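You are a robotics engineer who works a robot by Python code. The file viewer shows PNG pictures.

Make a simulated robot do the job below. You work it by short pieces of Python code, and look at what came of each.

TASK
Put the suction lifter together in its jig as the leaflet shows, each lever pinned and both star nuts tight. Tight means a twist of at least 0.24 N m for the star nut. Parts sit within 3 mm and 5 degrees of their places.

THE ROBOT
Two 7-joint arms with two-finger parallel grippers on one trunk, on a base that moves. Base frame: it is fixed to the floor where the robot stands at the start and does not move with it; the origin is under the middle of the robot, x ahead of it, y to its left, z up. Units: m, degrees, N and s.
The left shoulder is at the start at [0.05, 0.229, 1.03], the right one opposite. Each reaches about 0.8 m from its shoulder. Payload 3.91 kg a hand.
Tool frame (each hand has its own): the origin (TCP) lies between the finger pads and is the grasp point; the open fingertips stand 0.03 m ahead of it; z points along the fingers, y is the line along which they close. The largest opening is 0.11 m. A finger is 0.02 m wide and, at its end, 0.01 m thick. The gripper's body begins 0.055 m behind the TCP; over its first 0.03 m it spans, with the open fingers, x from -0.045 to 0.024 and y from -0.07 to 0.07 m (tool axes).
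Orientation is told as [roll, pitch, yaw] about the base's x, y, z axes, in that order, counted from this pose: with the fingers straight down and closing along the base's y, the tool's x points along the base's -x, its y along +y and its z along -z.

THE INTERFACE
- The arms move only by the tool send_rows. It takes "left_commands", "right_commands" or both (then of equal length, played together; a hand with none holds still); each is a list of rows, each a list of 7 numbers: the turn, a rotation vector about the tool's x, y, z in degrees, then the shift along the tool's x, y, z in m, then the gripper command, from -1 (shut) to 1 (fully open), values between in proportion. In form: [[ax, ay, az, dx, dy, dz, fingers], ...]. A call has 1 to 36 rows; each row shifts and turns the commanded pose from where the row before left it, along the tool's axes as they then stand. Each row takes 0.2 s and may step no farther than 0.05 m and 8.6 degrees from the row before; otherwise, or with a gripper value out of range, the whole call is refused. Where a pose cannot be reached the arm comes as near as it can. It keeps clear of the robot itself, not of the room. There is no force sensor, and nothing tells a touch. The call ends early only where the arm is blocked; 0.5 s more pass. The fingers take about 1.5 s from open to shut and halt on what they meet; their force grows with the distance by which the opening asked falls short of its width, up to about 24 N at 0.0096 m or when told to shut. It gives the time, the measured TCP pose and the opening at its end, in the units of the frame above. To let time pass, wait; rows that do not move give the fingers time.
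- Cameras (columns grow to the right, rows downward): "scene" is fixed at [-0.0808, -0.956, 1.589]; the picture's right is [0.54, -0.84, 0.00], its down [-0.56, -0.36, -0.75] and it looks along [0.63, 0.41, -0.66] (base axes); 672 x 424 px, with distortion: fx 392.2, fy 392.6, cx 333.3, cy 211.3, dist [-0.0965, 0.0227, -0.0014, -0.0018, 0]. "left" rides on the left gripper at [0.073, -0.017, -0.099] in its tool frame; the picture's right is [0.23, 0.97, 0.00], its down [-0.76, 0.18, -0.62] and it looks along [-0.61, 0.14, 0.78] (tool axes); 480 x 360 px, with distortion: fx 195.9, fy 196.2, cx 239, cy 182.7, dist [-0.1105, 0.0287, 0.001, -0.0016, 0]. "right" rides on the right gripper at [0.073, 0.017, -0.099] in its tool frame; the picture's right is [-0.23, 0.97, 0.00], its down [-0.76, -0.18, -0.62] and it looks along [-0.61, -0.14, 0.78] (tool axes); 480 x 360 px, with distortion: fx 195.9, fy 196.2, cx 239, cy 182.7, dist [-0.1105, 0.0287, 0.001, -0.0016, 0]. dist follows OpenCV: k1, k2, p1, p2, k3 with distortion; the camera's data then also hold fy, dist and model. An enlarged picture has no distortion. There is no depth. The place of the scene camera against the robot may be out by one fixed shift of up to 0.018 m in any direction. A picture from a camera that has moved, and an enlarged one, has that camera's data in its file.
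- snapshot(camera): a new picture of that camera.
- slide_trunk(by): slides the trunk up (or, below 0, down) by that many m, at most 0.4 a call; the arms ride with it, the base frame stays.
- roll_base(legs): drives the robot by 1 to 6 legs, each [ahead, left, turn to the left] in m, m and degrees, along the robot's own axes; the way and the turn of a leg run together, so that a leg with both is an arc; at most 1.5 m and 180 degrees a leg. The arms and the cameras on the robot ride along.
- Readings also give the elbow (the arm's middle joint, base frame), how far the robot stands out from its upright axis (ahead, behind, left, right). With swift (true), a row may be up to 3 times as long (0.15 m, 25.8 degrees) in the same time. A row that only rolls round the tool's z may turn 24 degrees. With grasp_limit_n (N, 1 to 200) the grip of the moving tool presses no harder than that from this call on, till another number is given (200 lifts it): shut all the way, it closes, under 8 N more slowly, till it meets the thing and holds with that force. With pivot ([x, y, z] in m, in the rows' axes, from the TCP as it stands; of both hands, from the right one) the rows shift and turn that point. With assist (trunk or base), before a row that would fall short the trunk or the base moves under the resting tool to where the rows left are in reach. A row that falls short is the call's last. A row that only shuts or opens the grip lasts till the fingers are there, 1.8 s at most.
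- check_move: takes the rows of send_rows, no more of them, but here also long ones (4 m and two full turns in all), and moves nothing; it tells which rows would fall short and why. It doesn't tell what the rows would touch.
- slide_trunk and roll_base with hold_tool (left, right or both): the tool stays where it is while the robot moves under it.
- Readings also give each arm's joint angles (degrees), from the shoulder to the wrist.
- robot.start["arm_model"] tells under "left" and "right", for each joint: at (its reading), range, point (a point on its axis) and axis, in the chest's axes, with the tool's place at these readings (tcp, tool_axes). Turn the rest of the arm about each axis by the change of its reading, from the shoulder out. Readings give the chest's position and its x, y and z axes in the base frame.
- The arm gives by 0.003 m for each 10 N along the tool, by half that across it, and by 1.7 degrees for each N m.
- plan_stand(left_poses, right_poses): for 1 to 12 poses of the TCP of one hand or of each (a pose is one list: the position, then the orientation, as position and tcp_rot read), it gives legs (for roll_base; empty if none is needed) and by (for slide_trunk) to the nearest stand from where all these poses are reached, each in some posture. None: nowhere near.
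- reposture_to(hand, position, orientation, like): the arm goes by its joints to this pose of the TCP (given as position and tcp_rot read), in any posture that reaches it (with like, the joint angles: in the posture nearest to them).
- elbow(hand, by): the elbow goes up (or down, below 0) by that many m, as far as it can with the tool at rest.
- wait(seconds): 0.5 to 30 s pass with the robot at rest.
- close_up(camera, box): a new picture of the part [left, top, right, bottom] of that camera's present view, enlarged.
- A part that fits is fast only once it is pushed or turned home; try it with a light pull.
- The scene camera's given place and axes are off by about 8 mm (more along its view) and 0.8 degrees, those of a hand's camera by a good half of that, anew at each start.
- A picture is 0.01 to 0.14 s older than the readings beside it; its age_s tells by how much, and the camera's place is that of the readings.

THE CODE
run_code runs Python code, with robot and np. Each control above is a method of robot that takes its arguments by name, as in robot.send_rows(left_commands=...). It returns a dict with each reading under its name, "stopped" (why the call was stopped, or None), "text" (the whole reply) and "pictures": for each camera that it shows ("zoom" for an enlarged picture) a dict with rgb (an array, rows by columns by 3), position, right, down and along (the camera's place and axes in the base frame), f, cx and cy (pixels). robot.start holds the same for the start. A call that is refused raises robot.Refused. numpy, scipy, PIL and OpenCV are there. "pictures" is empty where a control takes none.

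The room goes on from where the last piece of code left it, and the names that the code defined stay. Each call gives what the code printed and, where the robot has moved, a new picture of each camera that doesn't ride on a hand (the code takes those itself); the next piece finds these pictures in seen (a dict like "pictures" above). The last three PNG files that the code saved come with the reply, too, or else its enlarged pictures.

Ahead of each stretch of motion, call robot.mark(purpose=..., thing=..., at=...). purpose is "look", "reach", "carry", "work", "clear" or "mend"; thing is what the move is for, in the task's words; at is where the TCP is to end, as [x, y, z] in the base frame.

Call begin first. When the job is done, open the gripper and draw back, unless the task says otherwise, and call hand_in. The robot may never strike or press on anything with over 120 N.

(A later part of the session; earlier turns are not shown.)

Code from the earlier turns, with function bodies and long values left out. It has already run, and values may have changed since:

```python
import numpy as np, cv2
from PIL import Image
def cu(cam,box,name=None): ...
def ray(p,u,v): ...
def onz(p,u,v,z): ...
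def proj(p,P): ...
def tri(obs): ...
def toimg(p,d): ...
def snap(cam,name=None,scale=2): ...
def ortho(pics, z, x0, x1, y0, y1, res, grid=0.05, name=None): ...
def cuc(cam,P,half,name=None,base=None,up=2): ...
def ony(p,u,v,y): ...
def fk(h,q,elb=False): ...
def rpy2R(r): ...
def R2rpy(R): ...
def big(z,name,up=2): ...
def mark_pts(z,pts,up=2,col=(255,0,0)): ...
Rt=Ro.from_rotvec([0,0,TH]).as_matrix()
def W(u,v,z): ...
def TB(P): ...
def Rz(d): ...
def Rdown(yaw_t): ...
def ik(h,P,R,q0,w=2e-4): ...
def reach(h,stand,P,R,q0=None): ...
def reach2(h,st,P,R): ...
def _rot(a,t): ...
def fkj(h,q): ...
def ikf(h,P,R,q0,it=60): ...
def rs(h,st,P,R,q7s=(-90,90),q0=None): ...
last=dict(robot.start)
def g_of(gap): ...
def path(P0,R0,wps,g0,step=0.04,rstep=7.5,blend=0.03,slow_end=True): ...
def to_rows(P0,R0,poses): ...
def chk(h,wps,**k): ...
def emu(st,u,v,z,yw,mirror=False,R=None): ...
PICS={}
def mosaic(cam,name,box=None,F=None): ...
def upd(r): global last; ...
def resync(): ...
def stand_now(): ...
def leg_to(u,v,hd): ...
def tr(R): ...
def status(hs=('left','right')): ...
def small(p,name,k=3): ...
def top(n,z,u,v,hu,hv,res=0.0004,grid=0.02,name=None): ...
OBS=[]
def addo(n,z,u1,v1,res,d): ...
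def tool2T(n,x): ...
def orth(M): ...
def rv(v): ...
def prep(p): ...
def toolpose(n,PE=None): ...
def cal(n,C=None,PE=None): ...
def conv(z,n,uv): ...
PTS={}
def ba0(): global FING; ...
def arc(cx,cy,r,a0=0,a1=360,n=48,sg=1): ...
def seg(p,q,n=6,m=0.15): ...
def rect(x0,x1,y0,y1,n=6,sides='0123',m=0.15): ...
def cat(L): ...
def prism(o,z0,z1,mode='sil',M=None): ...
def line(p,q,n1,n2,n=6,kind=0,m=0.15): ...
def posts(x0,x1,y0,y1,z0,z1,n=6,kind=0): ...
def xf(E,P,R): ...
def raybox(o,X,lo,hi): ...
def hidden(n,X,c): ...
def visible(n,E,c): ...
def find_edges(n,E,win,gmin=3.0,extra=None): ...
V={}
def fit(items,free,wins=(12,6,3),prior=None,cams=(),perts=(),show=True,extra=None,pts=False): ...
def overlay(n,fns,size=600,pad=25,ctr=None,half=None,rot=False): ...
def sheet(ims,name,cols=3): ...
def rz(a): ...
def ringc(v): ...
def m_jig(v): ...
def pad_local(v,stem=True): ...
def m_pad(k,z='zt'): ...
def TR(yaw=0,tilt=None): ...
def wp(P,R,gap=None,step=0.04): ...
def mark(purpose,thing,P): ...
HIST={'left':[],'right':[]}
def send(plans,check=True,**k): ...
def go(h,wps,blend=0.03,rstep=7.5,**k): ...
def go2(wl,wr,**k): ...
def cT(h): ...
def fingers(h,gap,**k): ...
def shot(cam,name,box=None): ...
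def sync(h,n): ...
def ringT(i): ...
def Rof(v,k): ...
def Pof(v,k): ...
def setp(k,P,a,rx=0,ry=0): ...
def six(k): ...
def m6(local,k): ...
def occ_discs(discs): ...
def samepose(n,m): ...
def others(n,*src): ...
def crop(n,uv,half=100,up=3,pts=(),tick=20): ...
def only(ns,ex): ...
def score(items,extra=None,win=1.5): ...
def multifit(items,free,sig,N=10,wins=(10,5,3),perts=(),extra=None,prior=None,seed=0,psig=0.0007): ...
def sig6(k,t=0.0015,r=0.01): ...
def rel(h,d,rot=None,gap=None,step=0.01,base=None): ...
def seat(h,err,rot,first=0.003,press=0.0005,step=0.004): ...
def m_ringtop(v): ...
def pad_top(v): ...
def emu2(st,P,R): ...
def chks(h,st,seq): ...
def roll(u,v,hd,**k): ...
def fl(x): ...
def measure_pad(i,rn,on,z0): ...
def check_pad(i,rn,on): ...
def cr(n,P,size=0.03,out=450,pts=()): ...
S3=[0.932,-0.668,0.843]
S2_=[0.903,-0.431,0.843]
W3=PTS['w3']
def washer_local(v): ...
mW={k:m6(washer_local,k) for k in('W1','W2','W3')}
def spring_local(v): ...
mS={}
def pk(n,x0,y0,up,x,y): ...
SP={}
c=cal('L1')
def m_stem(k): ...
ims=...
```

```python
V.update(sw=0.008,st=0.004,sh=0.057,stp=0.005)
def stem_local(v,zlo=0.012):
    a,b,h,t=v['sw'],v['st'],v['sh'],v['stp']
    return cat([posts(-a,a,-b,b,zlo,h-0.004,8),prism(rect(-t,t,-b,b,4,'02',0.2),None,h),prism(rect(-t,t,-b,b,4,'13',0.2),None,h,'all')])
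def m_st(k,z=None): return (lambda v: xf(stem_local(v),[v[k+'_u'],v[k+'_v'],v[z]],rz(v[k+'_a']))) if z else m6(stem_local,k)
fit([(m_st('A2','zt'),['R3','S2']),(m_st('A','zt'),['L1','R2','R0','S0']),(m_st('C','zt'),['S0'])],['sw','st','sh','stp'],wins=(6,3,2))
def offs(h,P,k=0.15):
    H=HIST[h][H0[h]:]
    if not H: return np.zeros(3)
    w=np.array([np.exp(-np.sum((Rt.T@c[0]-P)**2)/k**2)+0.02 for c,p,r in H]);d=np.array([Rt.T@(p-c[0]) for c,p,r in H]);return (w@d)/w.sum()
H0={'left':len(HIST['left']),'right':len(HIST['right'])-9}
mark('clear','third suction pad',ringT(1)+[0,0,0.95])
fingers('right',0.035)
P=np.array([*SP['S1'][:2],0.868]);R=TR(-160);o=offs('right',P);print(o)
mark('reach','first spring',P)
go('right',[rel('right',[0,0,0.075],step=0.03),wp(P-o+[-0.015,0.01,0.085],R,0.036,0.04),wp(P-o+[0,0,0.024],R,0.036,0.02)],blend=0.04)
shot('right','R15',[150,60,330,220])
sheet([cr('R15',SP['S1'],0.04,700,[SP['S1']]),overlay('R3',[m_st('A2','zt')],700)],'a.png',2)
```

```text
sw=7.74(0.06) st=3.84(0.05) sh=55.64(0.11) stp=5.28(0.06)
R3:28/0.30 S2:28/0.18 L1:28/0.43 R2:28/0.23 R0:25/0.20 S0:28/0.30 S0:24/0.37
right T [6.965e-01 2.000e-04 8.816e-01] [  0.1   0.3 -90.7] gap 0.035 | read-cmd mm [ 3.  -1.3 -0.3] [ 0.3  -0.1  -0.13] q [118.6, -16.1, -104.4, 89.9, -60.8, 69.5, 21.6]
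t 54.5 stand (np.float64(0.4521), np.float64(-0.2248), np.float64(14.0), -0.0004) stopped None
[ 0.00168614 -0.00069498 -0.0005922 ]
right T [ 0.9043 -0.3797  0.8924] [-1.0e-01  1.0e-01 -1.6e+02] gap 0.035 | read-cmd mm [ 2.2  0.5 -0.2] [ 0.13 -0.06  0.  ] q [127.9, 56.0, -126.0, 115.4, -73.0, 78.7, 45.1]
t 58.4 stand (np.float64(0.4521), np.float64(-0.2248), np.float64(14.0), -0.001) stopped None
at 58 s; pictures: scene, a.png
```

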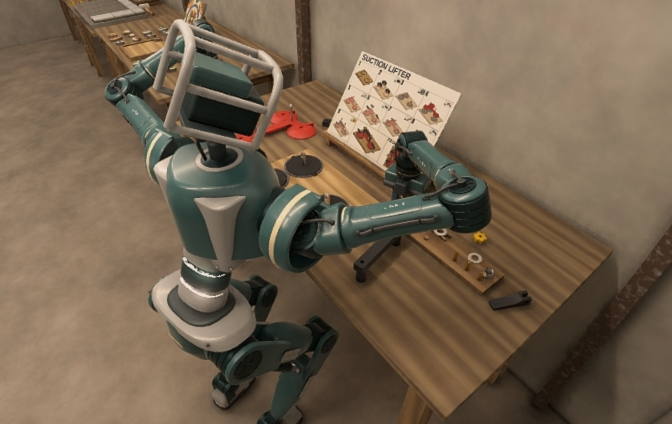

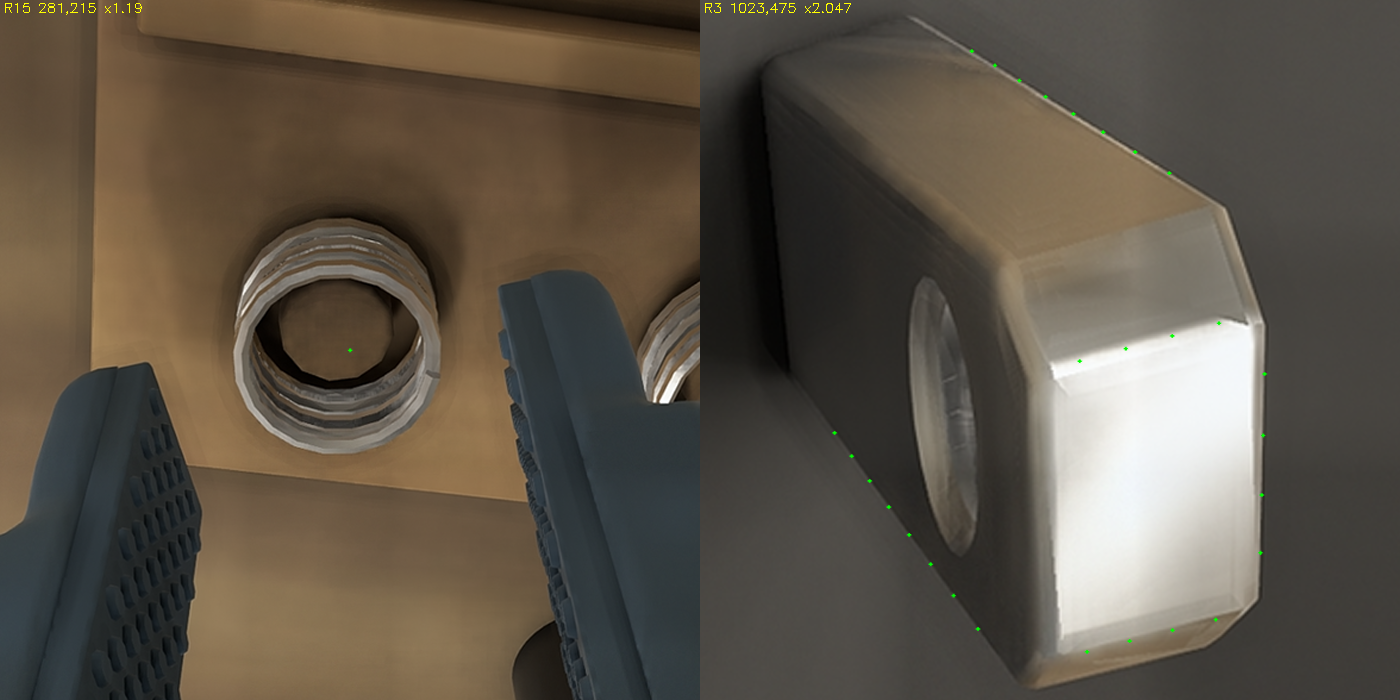

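```python
X=onz(cal('R15'),281+337.5/1.19,215+360/1.19,0.8484);Pt_=toolpose('R15')[0];print(X,Pt_)
d=np.array([X[0],X[1],0.868])-Pt_;print(d)
go('right',[rel('right',[d[0],d[1],d[2]*0.3],step=0.008),rel('right',d,step=0.008)])
fingers('right',0,grasp_limit_n=10)
shot('right','R16',[190,90,300,200])
sheet([cr('R16',toolpose('R16')[0]-[0,0,0.02],0.03,600)],'a.png')
```

```text
[ 0.90239949 -0.37970451  0.8484    ] [ 0.90387503 -0.37982267  0.89124079]
[-0.00147554  0.00011816 -0.02324079]
right T [ 0.9017 -0.3813  0.8678] [   0.2    0.2 -160. ] gap 0.035 | read-cmd mm [ 1.  -1.2 -1.6] [-0.12 -0.26 -0.  ] q [123.4, 56.9, -125.0, 116.7, -76.9, 77.0, 46.7]
t 59.5 stand (np.float64(0.4521), np.float64(-0.2248), np.float64(14.0), -0.0009) stopped None
right T [ 0.9017 -0.3815  0.8677] [   0.2    0.2 -160. ] gap 0.0232 | read-cmd mm [ 1.  -1.4 -1.7] [-0.12 -0.26 -0.  ] q [123.4, 56.9, -125.0, 116.7, -76.9, 77.0, 46.7]
t 60.7 stand (np.float64(0.4521), np.float64(-0.2248), np.float64(14.0), -0.0009) stopped None
at 61 s; pictures: scene, a.png
```

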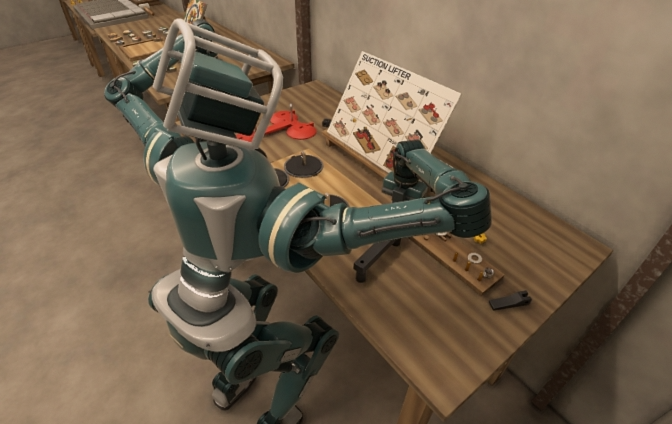

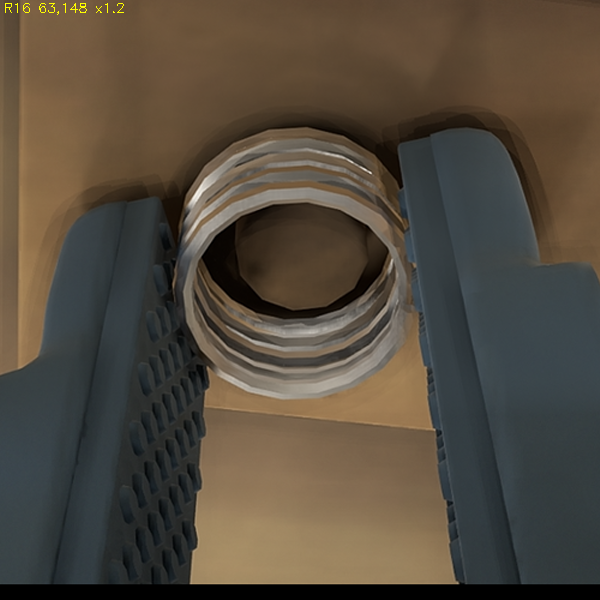

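```python
def inhand(n,x0,y0,up,x,y,zt):
    c=cal(n);P,R=toolpose(n);o=R.T@(c['position']-P);d=R.T@ray(c,x0+x/up,y0+y/up);return o+d*(zt-o[2])/d[2]
ih=inhand('R16',63,148,1.2,294,293,toolpose('R16')[0][2]-0.8484);print(ih)
ZST=V['zj']+0.0566
def carry_over(k,ih,zb,yaw,via=(),h='right',lift=0.07):
    """hover so that the held part's axis (ih, tool frame) is over stem k with TCP at height zb"""
    R=TR(yaw);T=np.array([V[k+'_u'],V[k+'_v'],zb])-(R@[ih[0],ih[1],0]);T=T-offs(h,T)
    go(h,[rel(h,[0,0,0.012],step=0.012),rel(h,[0,0,lift],step=0.03)]+list(via)+[wp(T+[0,0,0.03],R,None,0.04),wp(T+[0,0,0.005],R,None,0.018),wp(T,R,None,0.005)],blend=0.03)
mark('carry','first spring',[V['P2_u'],V['P2_v'],0.878])
carry_over('P2',ih,ZST+0.034+0.006,-150,lift=0.085)
shot('right','R17',[130,20,350,210])
mP={k:m6(pad_top,k) for k in('P0','P1','P2')};mST={k:m_st(k) for k in mP}
for k in mP: V[k+'_z']=V['zj']+0.001
multifit([(m_ringtop,['R17'])],[],{},N=6,perts=['R17'],psig=0.001)
P,R=toolpose('R17');print('spring-stem mm',((P+R@ih-Pof(V,'P2'))*1000).round(2))
sheet([overlay('R17',[mST['P2'],m_ringtop],800,ctr=[V['P2_u'],V['P2_v'],0.88],half=420)],'a.png')
```

```text
[ 0.00157104 -0.00023279  0.01890482]
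right T [ 8.270e-01 -3.000e-04  9.325e-01] [   0.     0.3 -150.2] gap 0.0232 | read-cmd mm [ 1.4  0.4 -0.4] [ 0.15 -0.26 -0.2 ] q [117.0, -10.5, -106.7, 70.4, -57.4, 80.2, 58.1]
t 64.3 stand (np.float64(0.4521), np.float64(-0.2248), np.float64(14.0), -0.0008) stopped None
scores [57, 57, 57, 57, 27, 26]

{'R17': [0.3, 0.5, -0.5, 0.2, -0.2, 0.0]}
R17:79/0.50
spring-stem mm [-0.95  0.6  75.45]
at 64 s; pictures: scene, a.png
```

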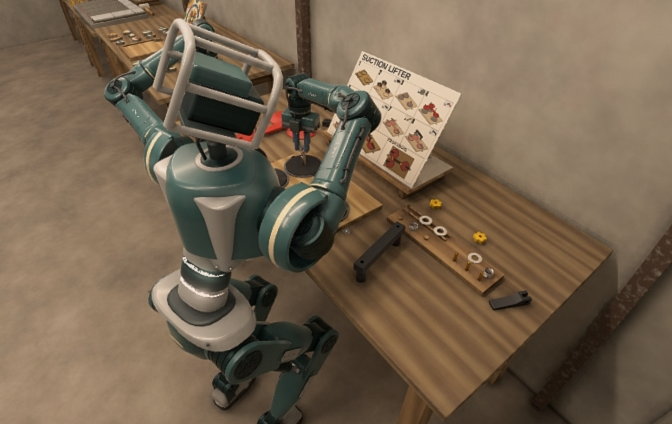

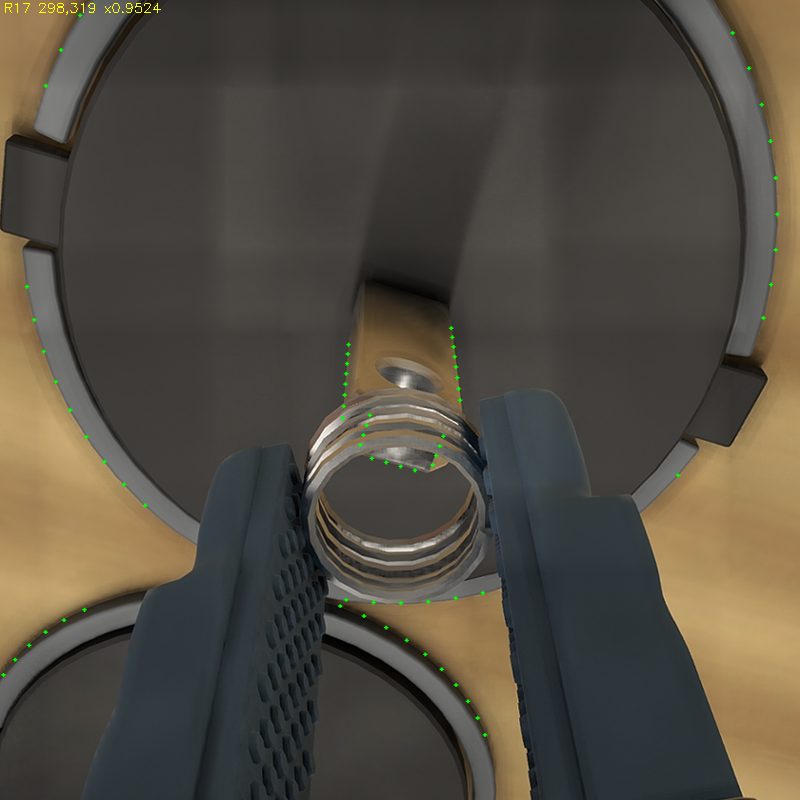

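```python
e=P+R@ih-Pof(V,'P2');dz=(P+R@ih)[2]-0.0147-(V['zj']+0.007)
go('right',[rel('right',[-e[0],-e[1],-0.003],step=0.003),rel('right',[-e[0],-e[1],-0.02],step=0.007),rel('right',[-e[0],-e[1],-dz+0.0003],step=0.012)],blend=0.002)
shot('right','R18',[190,90,300,200])
sheet([cr('R18',toolpose('R18')[0]-[0,0,0.02],0.03,600)],'a.png')
```

```text
right T [ 0.827  -0.0023  0.8781] [   0.     0.3 -150.2] gap 0.0232 | read-cmd mm [ 0.6 -1.  -0.3] [ 0.15 -0.26 -0.2 ] q [112.3, -10.8, -110.5, 73.1, -60.9, 74.4, 59.9]
t 66.0 stand (np.float64(0.4521), np.float64(-0.2248), np.float64(14.0), -0.0007) stopped None
at 66 s; pictures: scene, a.png
```

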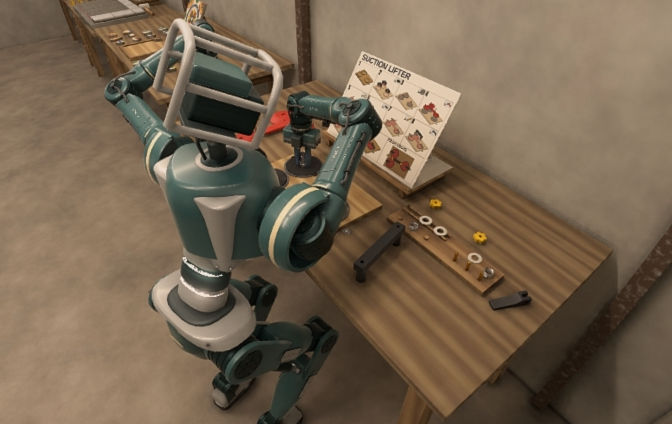

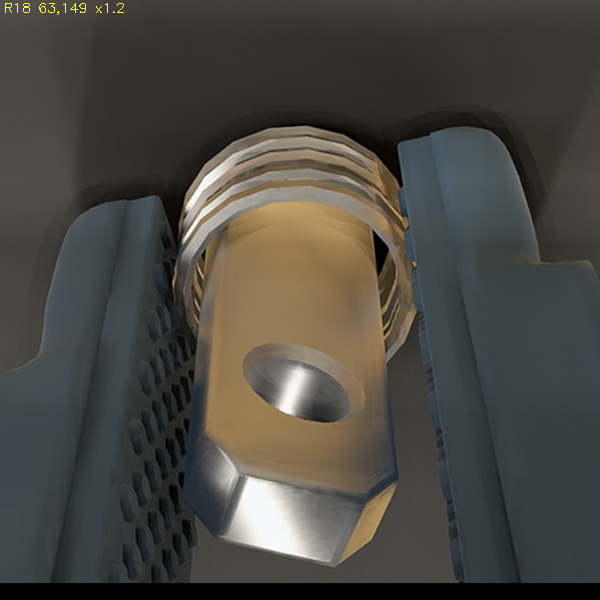

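```python
mark('clear','first spring',[V['P2_u'],V['P2_v'],0.95])
fingers('right',0.036)
P=np.array([*SP['S2'][:2],0.8688])+[-0.002,0.0005,0];R=TR(-160)
mark('reach','second spring',P)
go('right',[rel('right',[0,0,0.075],step=0.025),wp(P+[-0.005,0.005,0.085],R,0.036,0.04),wp(P+[0,0,0.02],R,None,0.02),wp(P,R,None,0.01)],blend=0.03)
shot('right','R19',[180,80,310,200]);shot('left','L19',[0,0,150,200]);samepose('L19','L7');shot('scene','S19',[250,130,362,200])
sheet([cr('R19',toolpose('R19')[0]-[0,0,0.02],0.03,600),cr('L19',Pof(V,'P2')+[0,0,0.02],0.08,600),cr('S19',Pof(V,'P2')+[0,0,0.02],0.08,600)],'a.png')
```

```text
right T [ 0.8271 -0.0022  0.878 ] [   0.     0.3 -150.2] gap 0.0363 | read-cmd mm [ 0.7 -0.9 -0.4] [ 0.15 -0.26 -0.2 ] q [112.3, -10.9, -110.5, 73.0, -60.9, 74.5, 59.9]
t 66.6 stand (np.float64(0.4521), np.float64(-0.2248), np.float64(14.0), -0.0008) stopped None
right T [ 0.9038 -0.4305  0.8685] [ 0.000e+00  1.000e-01 -1.599e+02] gap 0.0363 | read-cmd mm [ 2.2 -0.2 -0.3] [ 0.03 -0.09  0.1 ] q [122.9, 66.9, -123.1, 117.5, -80.2, 82.4, 40.0]
t 71.0 stand (np.float64(0.4521), np.float64(-0.2248), np.float64(14.0), -0.0002) stopped None
at 71 s; pictures: scene, a.png
```

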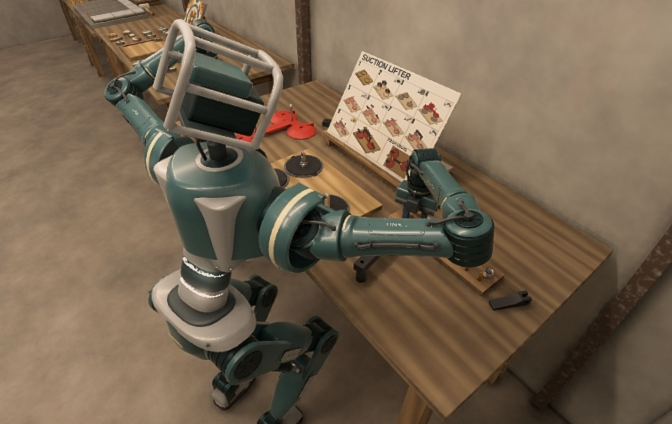

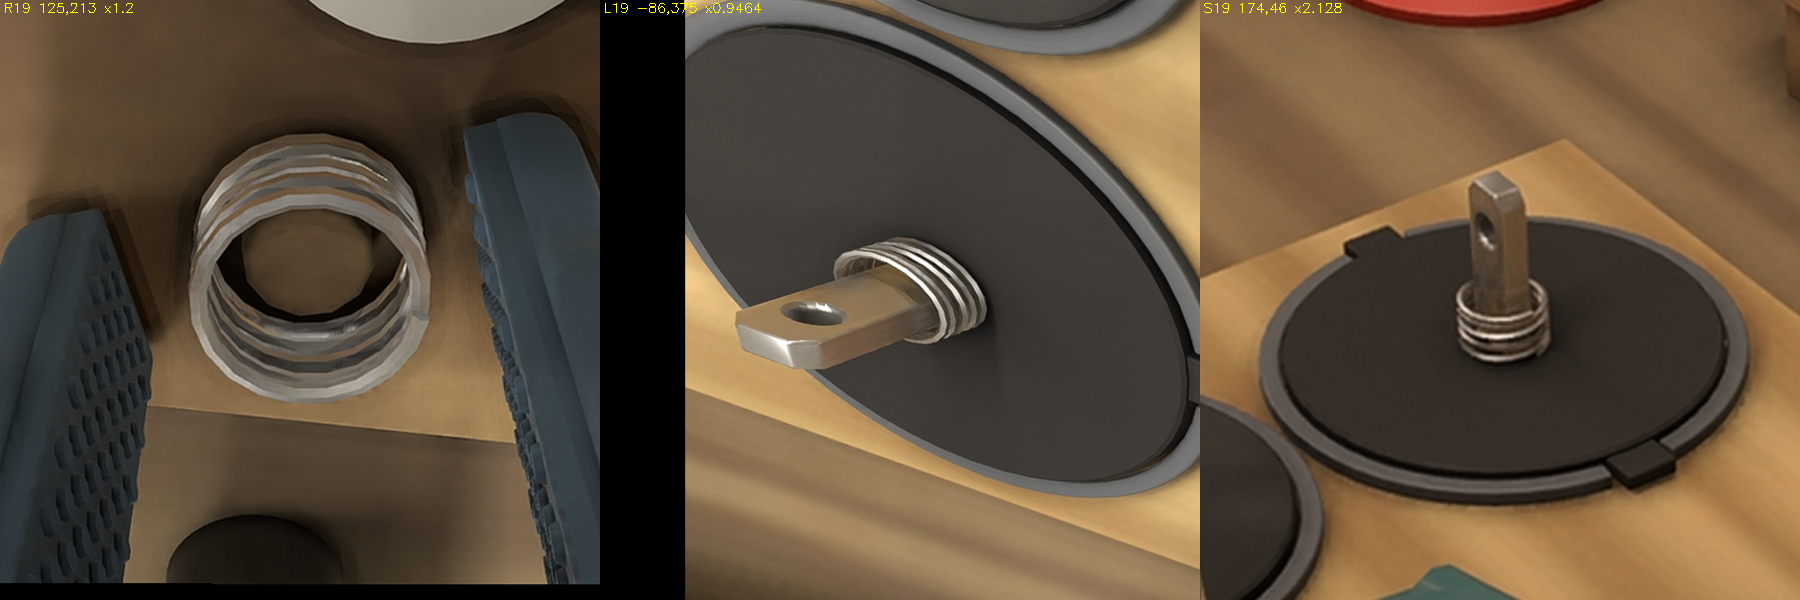

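```python
zt_=toolpose('R19')[0][2]-0.8484
ih=inhand('R19',125,213,1.2,310,298,zt_);ih[1]=-0.0002;print(ih)
fingers('right',0,grasp_limit_n=10)
assert 0.02<last['right_finger_gap']<0.026
mark('carry','second spring',[V['P1_u'],V['P1_v'],0.878])
carry_over('P1',ih,ZST+0.034+0.006,-140,lift=0.085)
shot('right','R20',[130,20,350,210])
multifit([(m_ringtop,['R20'])],[],{},N=6,perts=['R20'],psig=0.001)
P,R=toolpose('R20');print('spring-stem mm',((P+R@ih-Pof(V,'P1'))*1000).round(2))
sheet([overlay('R20',[mST['P1'],m_ringtop],700,ctr=[V['P1_u'],V['P1_v'],0.88],half=420),cr('R20',P+R@ih,0.02,700,[P+R@(ih+[0.012*np.cos(a),0.012*np.sin(a),0]) for a in np.arange(0,6.28,0.3)])],'a.png',2)
```

```text
[ 1.52936268e-05 -2.00000000e-04  1.98220414e-02]
right T [ 0.9039 -0.4306  0.8685] [ 0.000e+00  1.000e-01 -1.599e+02] gap 0.0232 | read-cmd mm [ 2.2 -0.3 -0.3] [ 0.03 -0.09  0.1 ] q [123.0, 66.9, -123.1, 117.5, -80.2, 82.4, 40.0]
t 72.2 stand (np.float64(0.4521), np.float64(-0.2248), np.float64(14.0), -0.0002) stopped None
right T [0.6954 0.004  0.9327] [   0.     0.4 -140.1] gap 0.0232 | read-cmd mm [ 1.7  1.  -0.3] [ 0.26 -0.31 -0.1 ] q [122.4, -14.9, -99.3, 86.8, -57.1, 75.8, 68.8]
t 76.3 stand (np.float64(0.4521), np.float64(-0.2248), np.float64(14.0), 0.0002) stopped None
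scores [44, 46, 44, 47, 25, 19]

{'R20': [1.4, -0.1, 0.3, -0.0, -0.2, 0.1]}
R20:69/0.47
spring-stem mm [ 0.52  2.05 75.54]
at 76 s; pictures: scene, a.png
```

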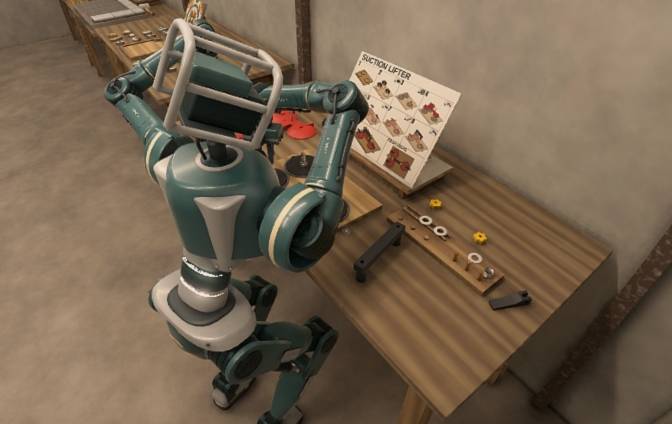

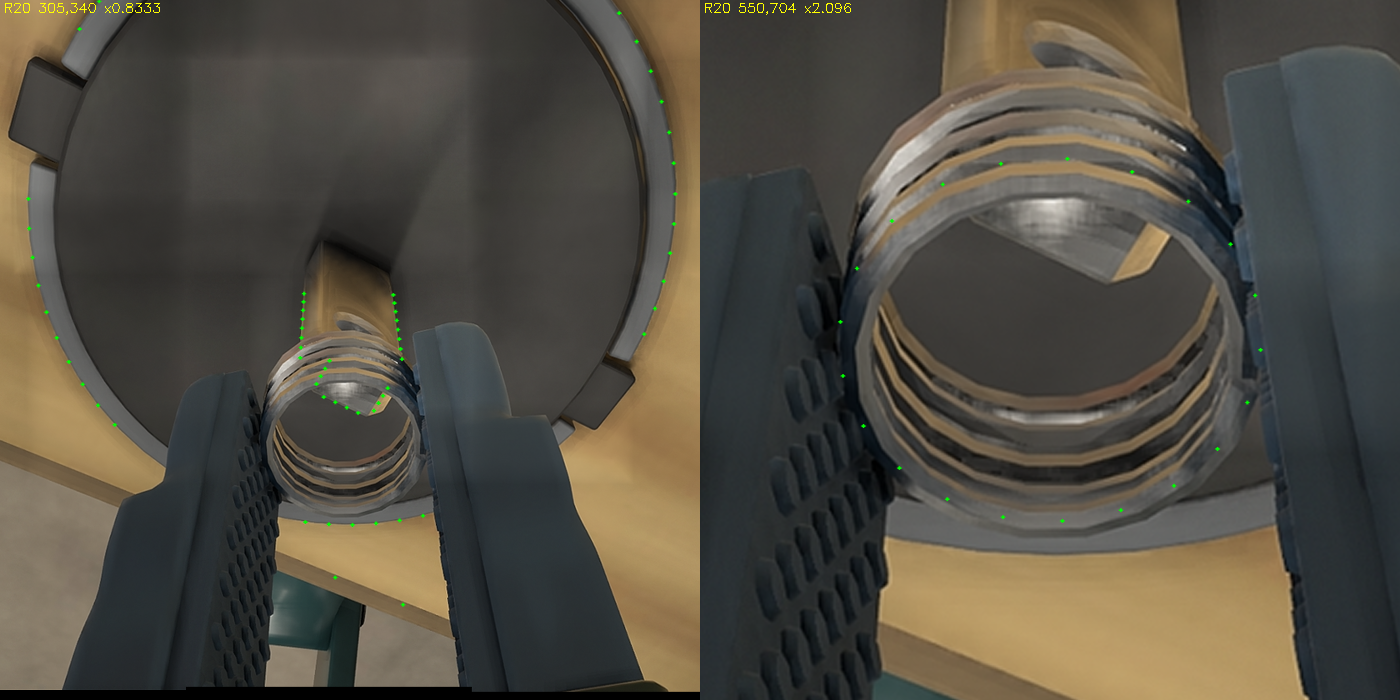

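```python
ih[0]=-0.0005
e=P+R@ih-Pof(V,'P1');dz=(P+R@ih)[2]-0.0147-(V['zj']+0.007);e[1]*=0.6;print(e,dz)
go('right',[rel('right',[-e[0],-e[1],-0.003],step=0.003),rel('right',[-e[0],-e[1],-0.02],step=0.007),rel('right',[-e[0],-e[1],-dz+0.0003],step=0.012)],blend=0.002)
shot('right','R21',[190,90,300,200])
sheet([cr('R21',toolpose('R21')[0]-[0,0,0.02],0.03,500)],'a.png')
```

```text
[0.0001252  0.00103406 0.07554   ] 0.05484000144362833
right T [0.6934 0.0032 0.8771] [ 1.000e-01  4.000e-01 -1.399e+02] gap 0.0232 | read-cmd mm [-0.2  1.3 -1.4] [ 0.18 -0.37  0.1 ] q [118.2, -16.5, -104.6, 89.6, -61.4, 69.5, 71.2]
t 78.0 stand (np.float64(0.4521), np.float64(-0.2248), np.float64(14.0), 0.0003) stopped None
at 78 s; pictures: scene, a.png
```

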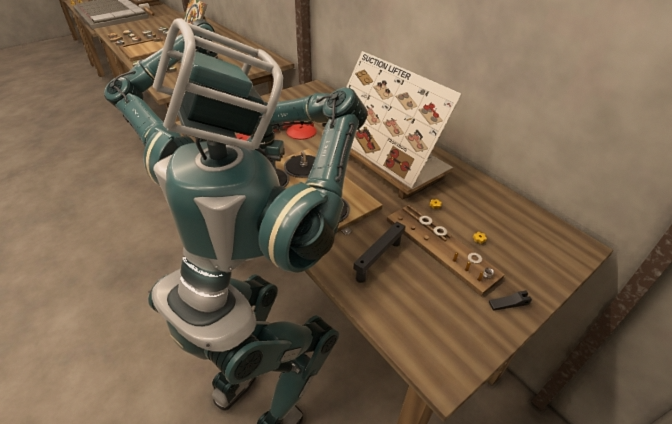

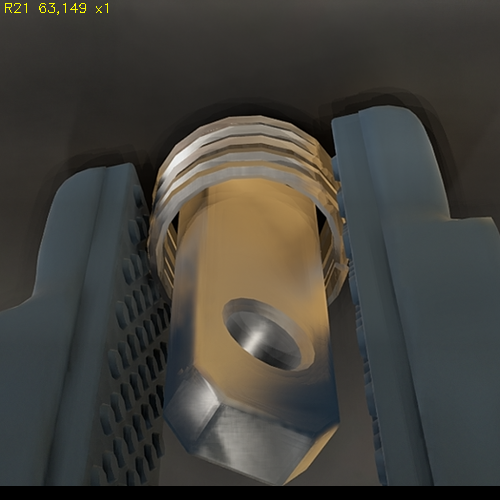

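```python
P=np.array([*SP['S3'][:2],0.8688])+[-0.001,0.0005,0];R=TR(-180)
t=chk('right',[rel('right',[0,0,0.075]),wp(P+[0,0,0.085],R),wp(P,R),wp(P+[0,0,0.085],R),wp([V['P0_u'],V['P0_v'],0.96],TR(-140)),wp([V['P0_u'],V['P0_v'],0.877],TR(-140))]);print(t)
assert 'every' in t
mark('clear','second spring',[V['P1_u'],V['P1_v'],0.95])
fingers('right',0.036)
mark('reach','third spring',P)
go('right',[rel('right',[0,0,0.075],step=0.025),wp([0.85,-0.4,0.96],TR(-165),None,0.045),wp(P+[0,0,0.08],R,0.036,0.04),wp(P+[0,0,0.03],R,None,0.015)],blend=0.03)
shot('right','R22',[100,40,340,220])
sheet([cr('R22',SP['S3'],0.07,900,[SP['S3']])],'a.png')
```

```text
every row is in reach
right T [0.6964 0.0019 0.8792] [ 1.000e-01  4.000e-01 -1.399e+02] gap 0.0364 | read-cmd mm [ 2.8 -0.1  0.7] [ 0.18 -0.37  0.1 ] q [118.2, -16.4, -104.6, 89.7, -61.4, 69.4, 71.2]
t 78.5 stand (np.float64(0.4521), np.float64(-0.2248), np.float64(14.0), 0.0002) stopped None
right T [ 0.9293 -0.6646  0.898 ] [1.0e-01 0.0e+00 1.8e+02] gap 0.0364 | read-cmd mm [ 0.  -0.1 -0.8] [-0.1 -0.  -0. ] q [123.6, 90.9, -112.8, 94.5, -89.7, 100.8, 17.5]
t 83.7 stand (np.float64(0.4521), np.float64(-0.2248), np.float64(14.0), 0.0005) stopped None
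at 84 s; pictures: scene, a.png
```

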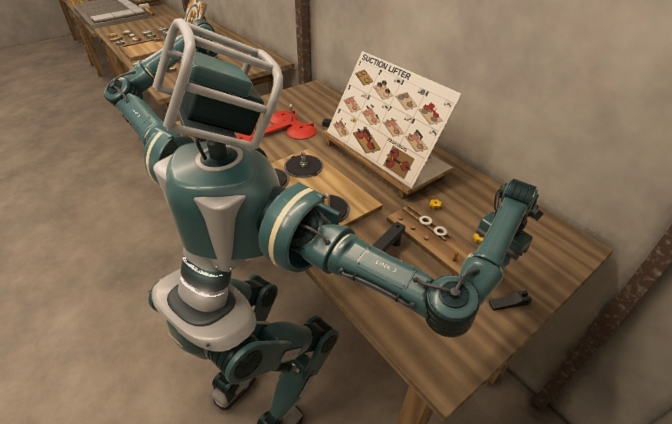

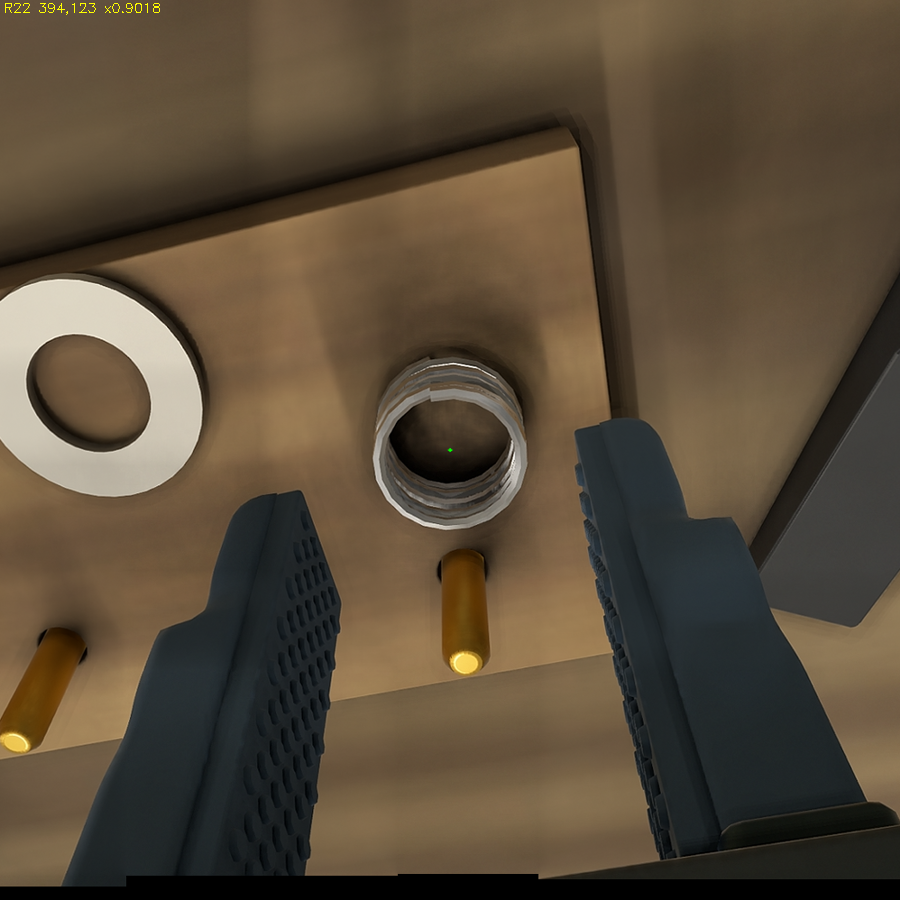

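```python
X=onz(cal('R22'),394+450/0.9018,123+458/0.9018,0.8484);Pt_=toolpose('R22')[0]
d=np.array([X[0],X[1],0.868])-Pt_;print(X,d)
go('right',[rel('right',[d[0],d[1],d[2]*0.3],step=0.01),rel('right',d,step=0.008)])
shot('right','R23',[190,90,300,200])
sheet([cr('R23',toolpose('R23')[0]-[0,0,0.02],0.03,500)],'a.png')
```

```text
[ 0.92922415 -0.66478062  0.8484    ] [ 1.43114348e-04 -7.04811632e-05 -2.96359319e-02]
right T [ 0.9311 -0.6639  0.8669] [  0.   0. 180.] gap 0.0364 | read-cmd mm [ 1.7  0.6 -2.3] [ 0.  0. -0.] q [120.2, 91.4, -114.6, 95.0, -90.3, 95.7, 17.5]
t 84.9 stand (np.float64(0.4521), np.float64(-0.2248), np.float64(14.0), 0.0005) stopped None
at 85 s; pictures: scene, a.png
```

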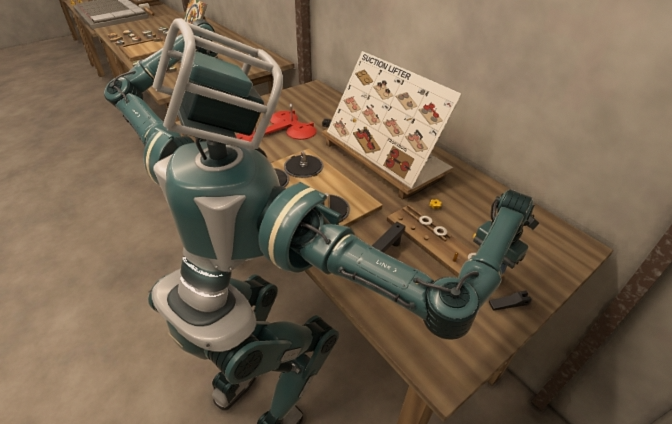

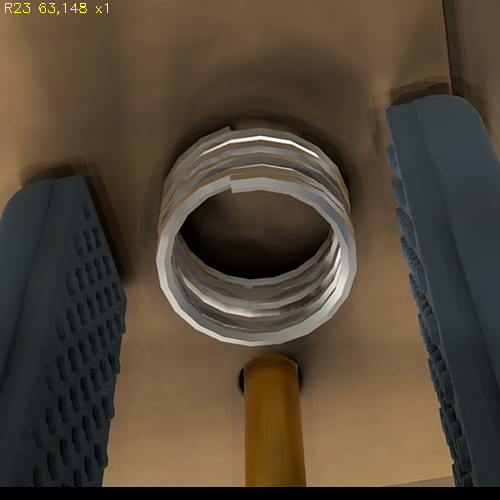

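```python
ih=inhand('R23',63,148,1.0,256,260,0.0192);ih[1]=-0.0002;print(ih)
fingers('right',0,grasp_limit_n=10)
assert 0.02<last['right_finger_gap']<0.026
mark('carry','third spring',[V['P0_u'],V['P0_v'],0.878])
carry_over('P0',ih,ZST+0.034+0.006,-140,lift=0.085)
shot('right','R24',[130,20,350,210])
multifit([(m_ringtop,['R24'])],[],{},N=6,perts=['R24'],psig=0.001)
P,R=toolpose('R24');print('spring-stem mm',((P+R@ih-Pof(V,'P0'))*1000).round(2))
sheet([overlay('R24',[mST['P0'],m_ringtop],600,ctr=[V['P0_u'],V['P0_v'],0.88],half=420),cr('R24',P+R@ih,0.02,600,[P+R@(ih+[0.012*np.cos(a),0.012*np.sin(a),0]) for a in np.arange(0,6.28,0.3)])],'a.png',2)
```

```text
[-0.00104198 -0.0002      0.0192    ]
right T [ 0.9316 -0.6644  0.8688] [-2.000e-01  1.000e-01  1.799e+02] gap 0.0231 | read-cmd mm [ 2.2  0.2 -0.4] [ 0.2 -0.1 -0.1] q [120.2, 91.6, -114.4, 95.0, -90.2, 95.6, 17.4]
t 86.3 stand (np.float64(0.4521), np.float64(-0.2248), np.float64(14.0), 0.0005) stopped None
right T [ 0.762  -0.2237  0.9332] [-1.000e-01  3.000e-01 -1.402e+02] gap 0.0231 | read-cmd mm [ 2.7 -1.1 -0.1] [ 0.27 -0.17 -0.2 ] q [120.9, 30.5, -100.6, 126.5, -65.3, 79.2, 65.1]
t 90.3 stand (np.float64(0.4521), np.float64(-0.2248), np.float64(14.0), 0.0008) stopped None
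scores [37, 37, 37, 35, 22, 20]

{'R24': [-0.1, 0.3, -1.0, 0.0, -0.1, -0.0]}
R24:51/0.47
spring-stem mm [ 0.09 -0.51 75.57]
at 90 s; pictures: scene, a.png
```

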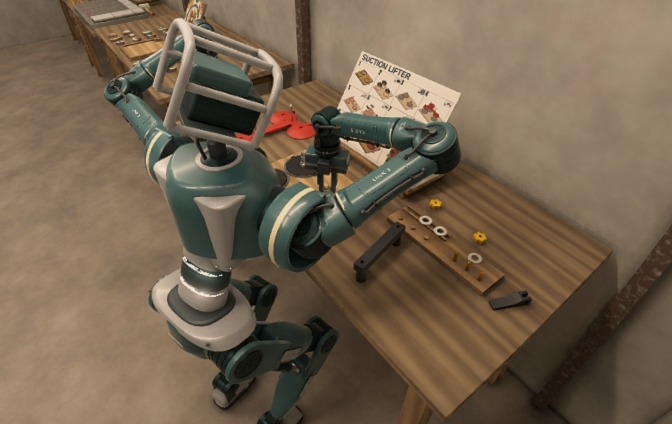

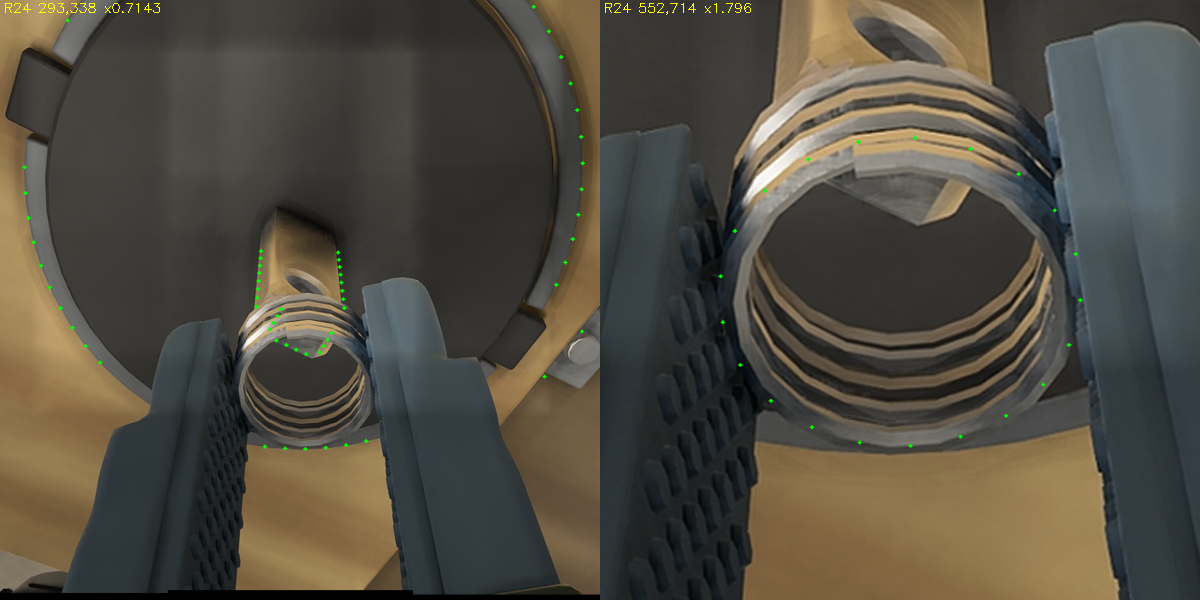

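```python
e=P+R@ih-Pof(V,'P0');dz=(P+R@ih)[2]-0.0147-(V['zj']+0.007);print(e,dz)
go('right',[rel('right',[0,0.0003,-0.003],step=0.003),rel('right',[0,0.0003,-0.02],step=0.007),rel('right',[0,0.0003,-dz+0.0003],step=0.012)],blend=0.002)
shot('right','R25',[190,90,300,200])
sheet([cr('R25',toolpose('R25')[0]-[0,0,0.02],0.03,400)],'a.png')
a=top('L7',0.843,0.85,0.28,0.2,0.15,0.0004,0.02);b=top('S0',0.843,0.85,0.28,0.2,0.15,0.0004,0.02)
Image.fromarray(np.hstack([a,b])).save('b.png')
```

```text
[ 8.68033420e-05 -5.12987687e-04  7.55689158e-02] 0.0548689157654938
right T [ 0.7596 -0.2222  0.8802] [   0.     0.3 -140. ] gap 0.0231 | read-cmd mm [0.3 0.2 1.5] [ 0.19 -0.23 -0.  ] q [116.4, 28.7, -106.5, 128.8, -73.7, 73.3, 68.2]
t 92.2 stand (np.float64(0.4521), np.float64(-0.2248), np.float64(14.0), -0.0001) stopped None
at 92 s; pictures: scene, a.png, b.png
```

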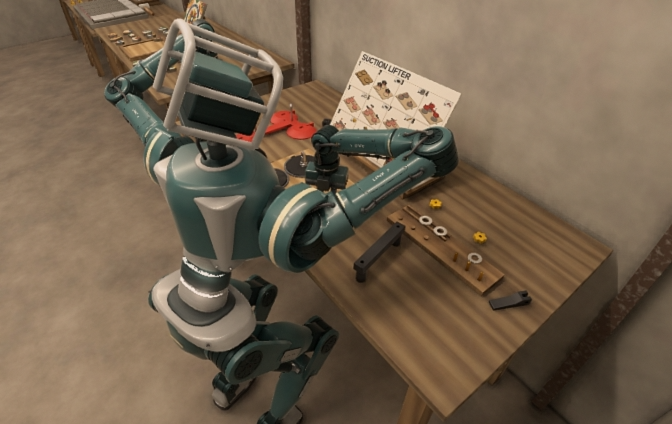

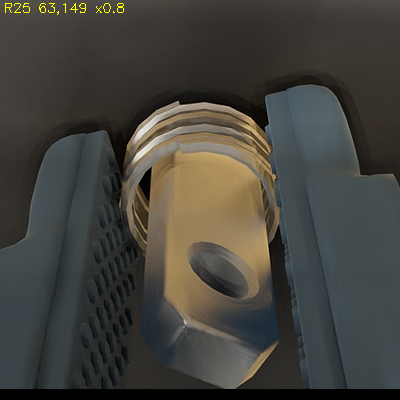

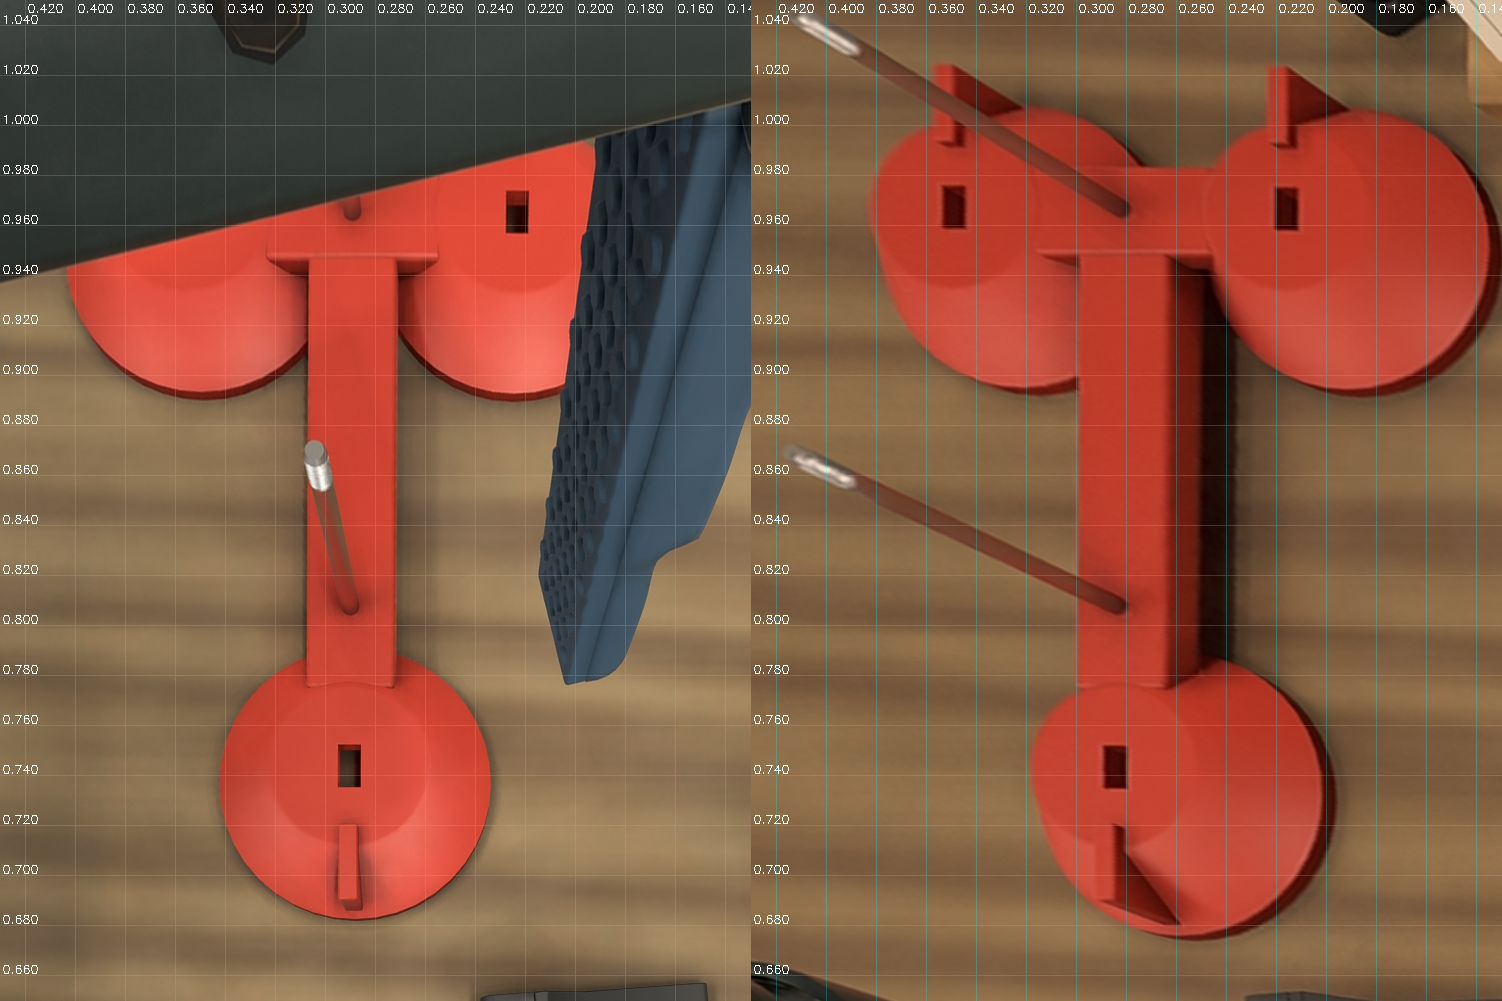

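```python
V.update(bl=0.1125,bd=0.067,br=0.058,brh=0.002,bh=0.022,sa=0.0086,sb=0.0046,bw=0.018,sr=0.0035,sth=0.105,sx=-0.0475,ZT=V['zj']-0.018)
def domes(v): return [(-v['bl'],0),(v['bl'],-v['bd']),(v['bl'],v['bd'])]
def body_local(v,parts='rsb'):
    L=[]
    for i,(x,y) in enumerate(domes(v)):
        if 'r' in parts:
            a0,a1=[(30,330),(125,415),(-55,235)][i];L.append(prism(arc(x,y,v['br'],a0,a1,30),0,v['brh']))
        if 's' in parts:
            xy,n=rect(x-v['sa'],x+v['sa'],y-v['sb'],y+v['sb'],5,m=0.2);L.append(prism((xy,-n),None,v['bh'],'all'))
    if 'b' in parts: L.append(prism(rect(-0.05,0.05,-v['bw'],v['bw'],10,'02',0.0),None,v['bh']))
    return cat(L)
setp('BD',[0.8545,0.2905,V['ZT']],np.radians(0.3));mBD=m6(body_local,'BD')
multifit([(mBD,['S0','L7','L2','L1'])],['BD_u','BD_v','BD_a'],sig6('BD',0.001,0.005),N=4)
fit([(mBD,['S0','L7','L2','L1'])],['BD_u','BD_v','BD_a','bl','bd','br','brh','bh','sa','sb','bw'],wins=(10,5,3))
sheet([overlay('L7',[mBD],800),overlay('S0',[mBD],800)],'a.png',2)
def o2(n,z,u1,v1,res,x,y): c=cal(n);return (c,*proj(c,[u1-y*res,v1-x*res,z]))
X,e=tri([o2('L7',.843,1.05,.43,.0004,314,450),o2('S0',.843,1.05,.43,.0004,793-751,451)]);print('stud top',X,e,Rof(V,'BD').T@(X-Pof(V,'BD')))
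X,e=tri([o2('L7',.843,1.05,.43,.0004,348,826),o2('S0',.843,1.05,.43,.0004,1115-751,826)]);print('rib in',X,e,Rof(V,'BD').T@(X-Pof(V,'BD')))
X,e=tri([o2('L7',.843,1.05,.43,.0004,348,899),o2('S0',.843,1.05,.43,.0004,1106-751,899)]);print('rib out',X,e,Rof(V,'BD').T@(X-Pof(V,'BD')))
```

```text
scores [143, 143, 143, 143]
BD_u=857.99(0.10) BD_v=290.12(0.14) BD_a=-0.43(0.07)
S0:143/1.06 L7:77/0.99 L2:55/1.65 L1:75/1.22
BD_u=859.29(0.15) BD_v=291.40(0.19) BD_a=0.07(0.07) bl=113.15(0.12) bd=67.07(0.24) br=57.48(0.12) brh=4.34(0.28) bh=19.84(0.16) sa=8.67(0.11) sb=4.64(0.13) bw=16.79(0.25)
S0:156/0.94 L7:77/0.53 L2:65/1.17 L1:85/0.54
stud top [0.81185341 0.29093333 0.91080426] [np.float64(0.00035994154661551843), np.float64(0.00035994154661553535)] [-0.04743643 -0.00040839  0.09254279]
rib in [0.72181404 0.29141372 0.83856316] [np.float64(0.0005606187037085992), np.float64(0.0005606187037087774)] [-0.13747517  0.00017704  0.02030169]
rib out [0.69121521 0.29103789 0.84110659] [np.float64(0.0003009199815924111), np.float64(0.00030091998159269934)] [-1.68074415e-01 -1.63093124e-04  2.28451228e-02]
at 92 s; pictures: a.png
```

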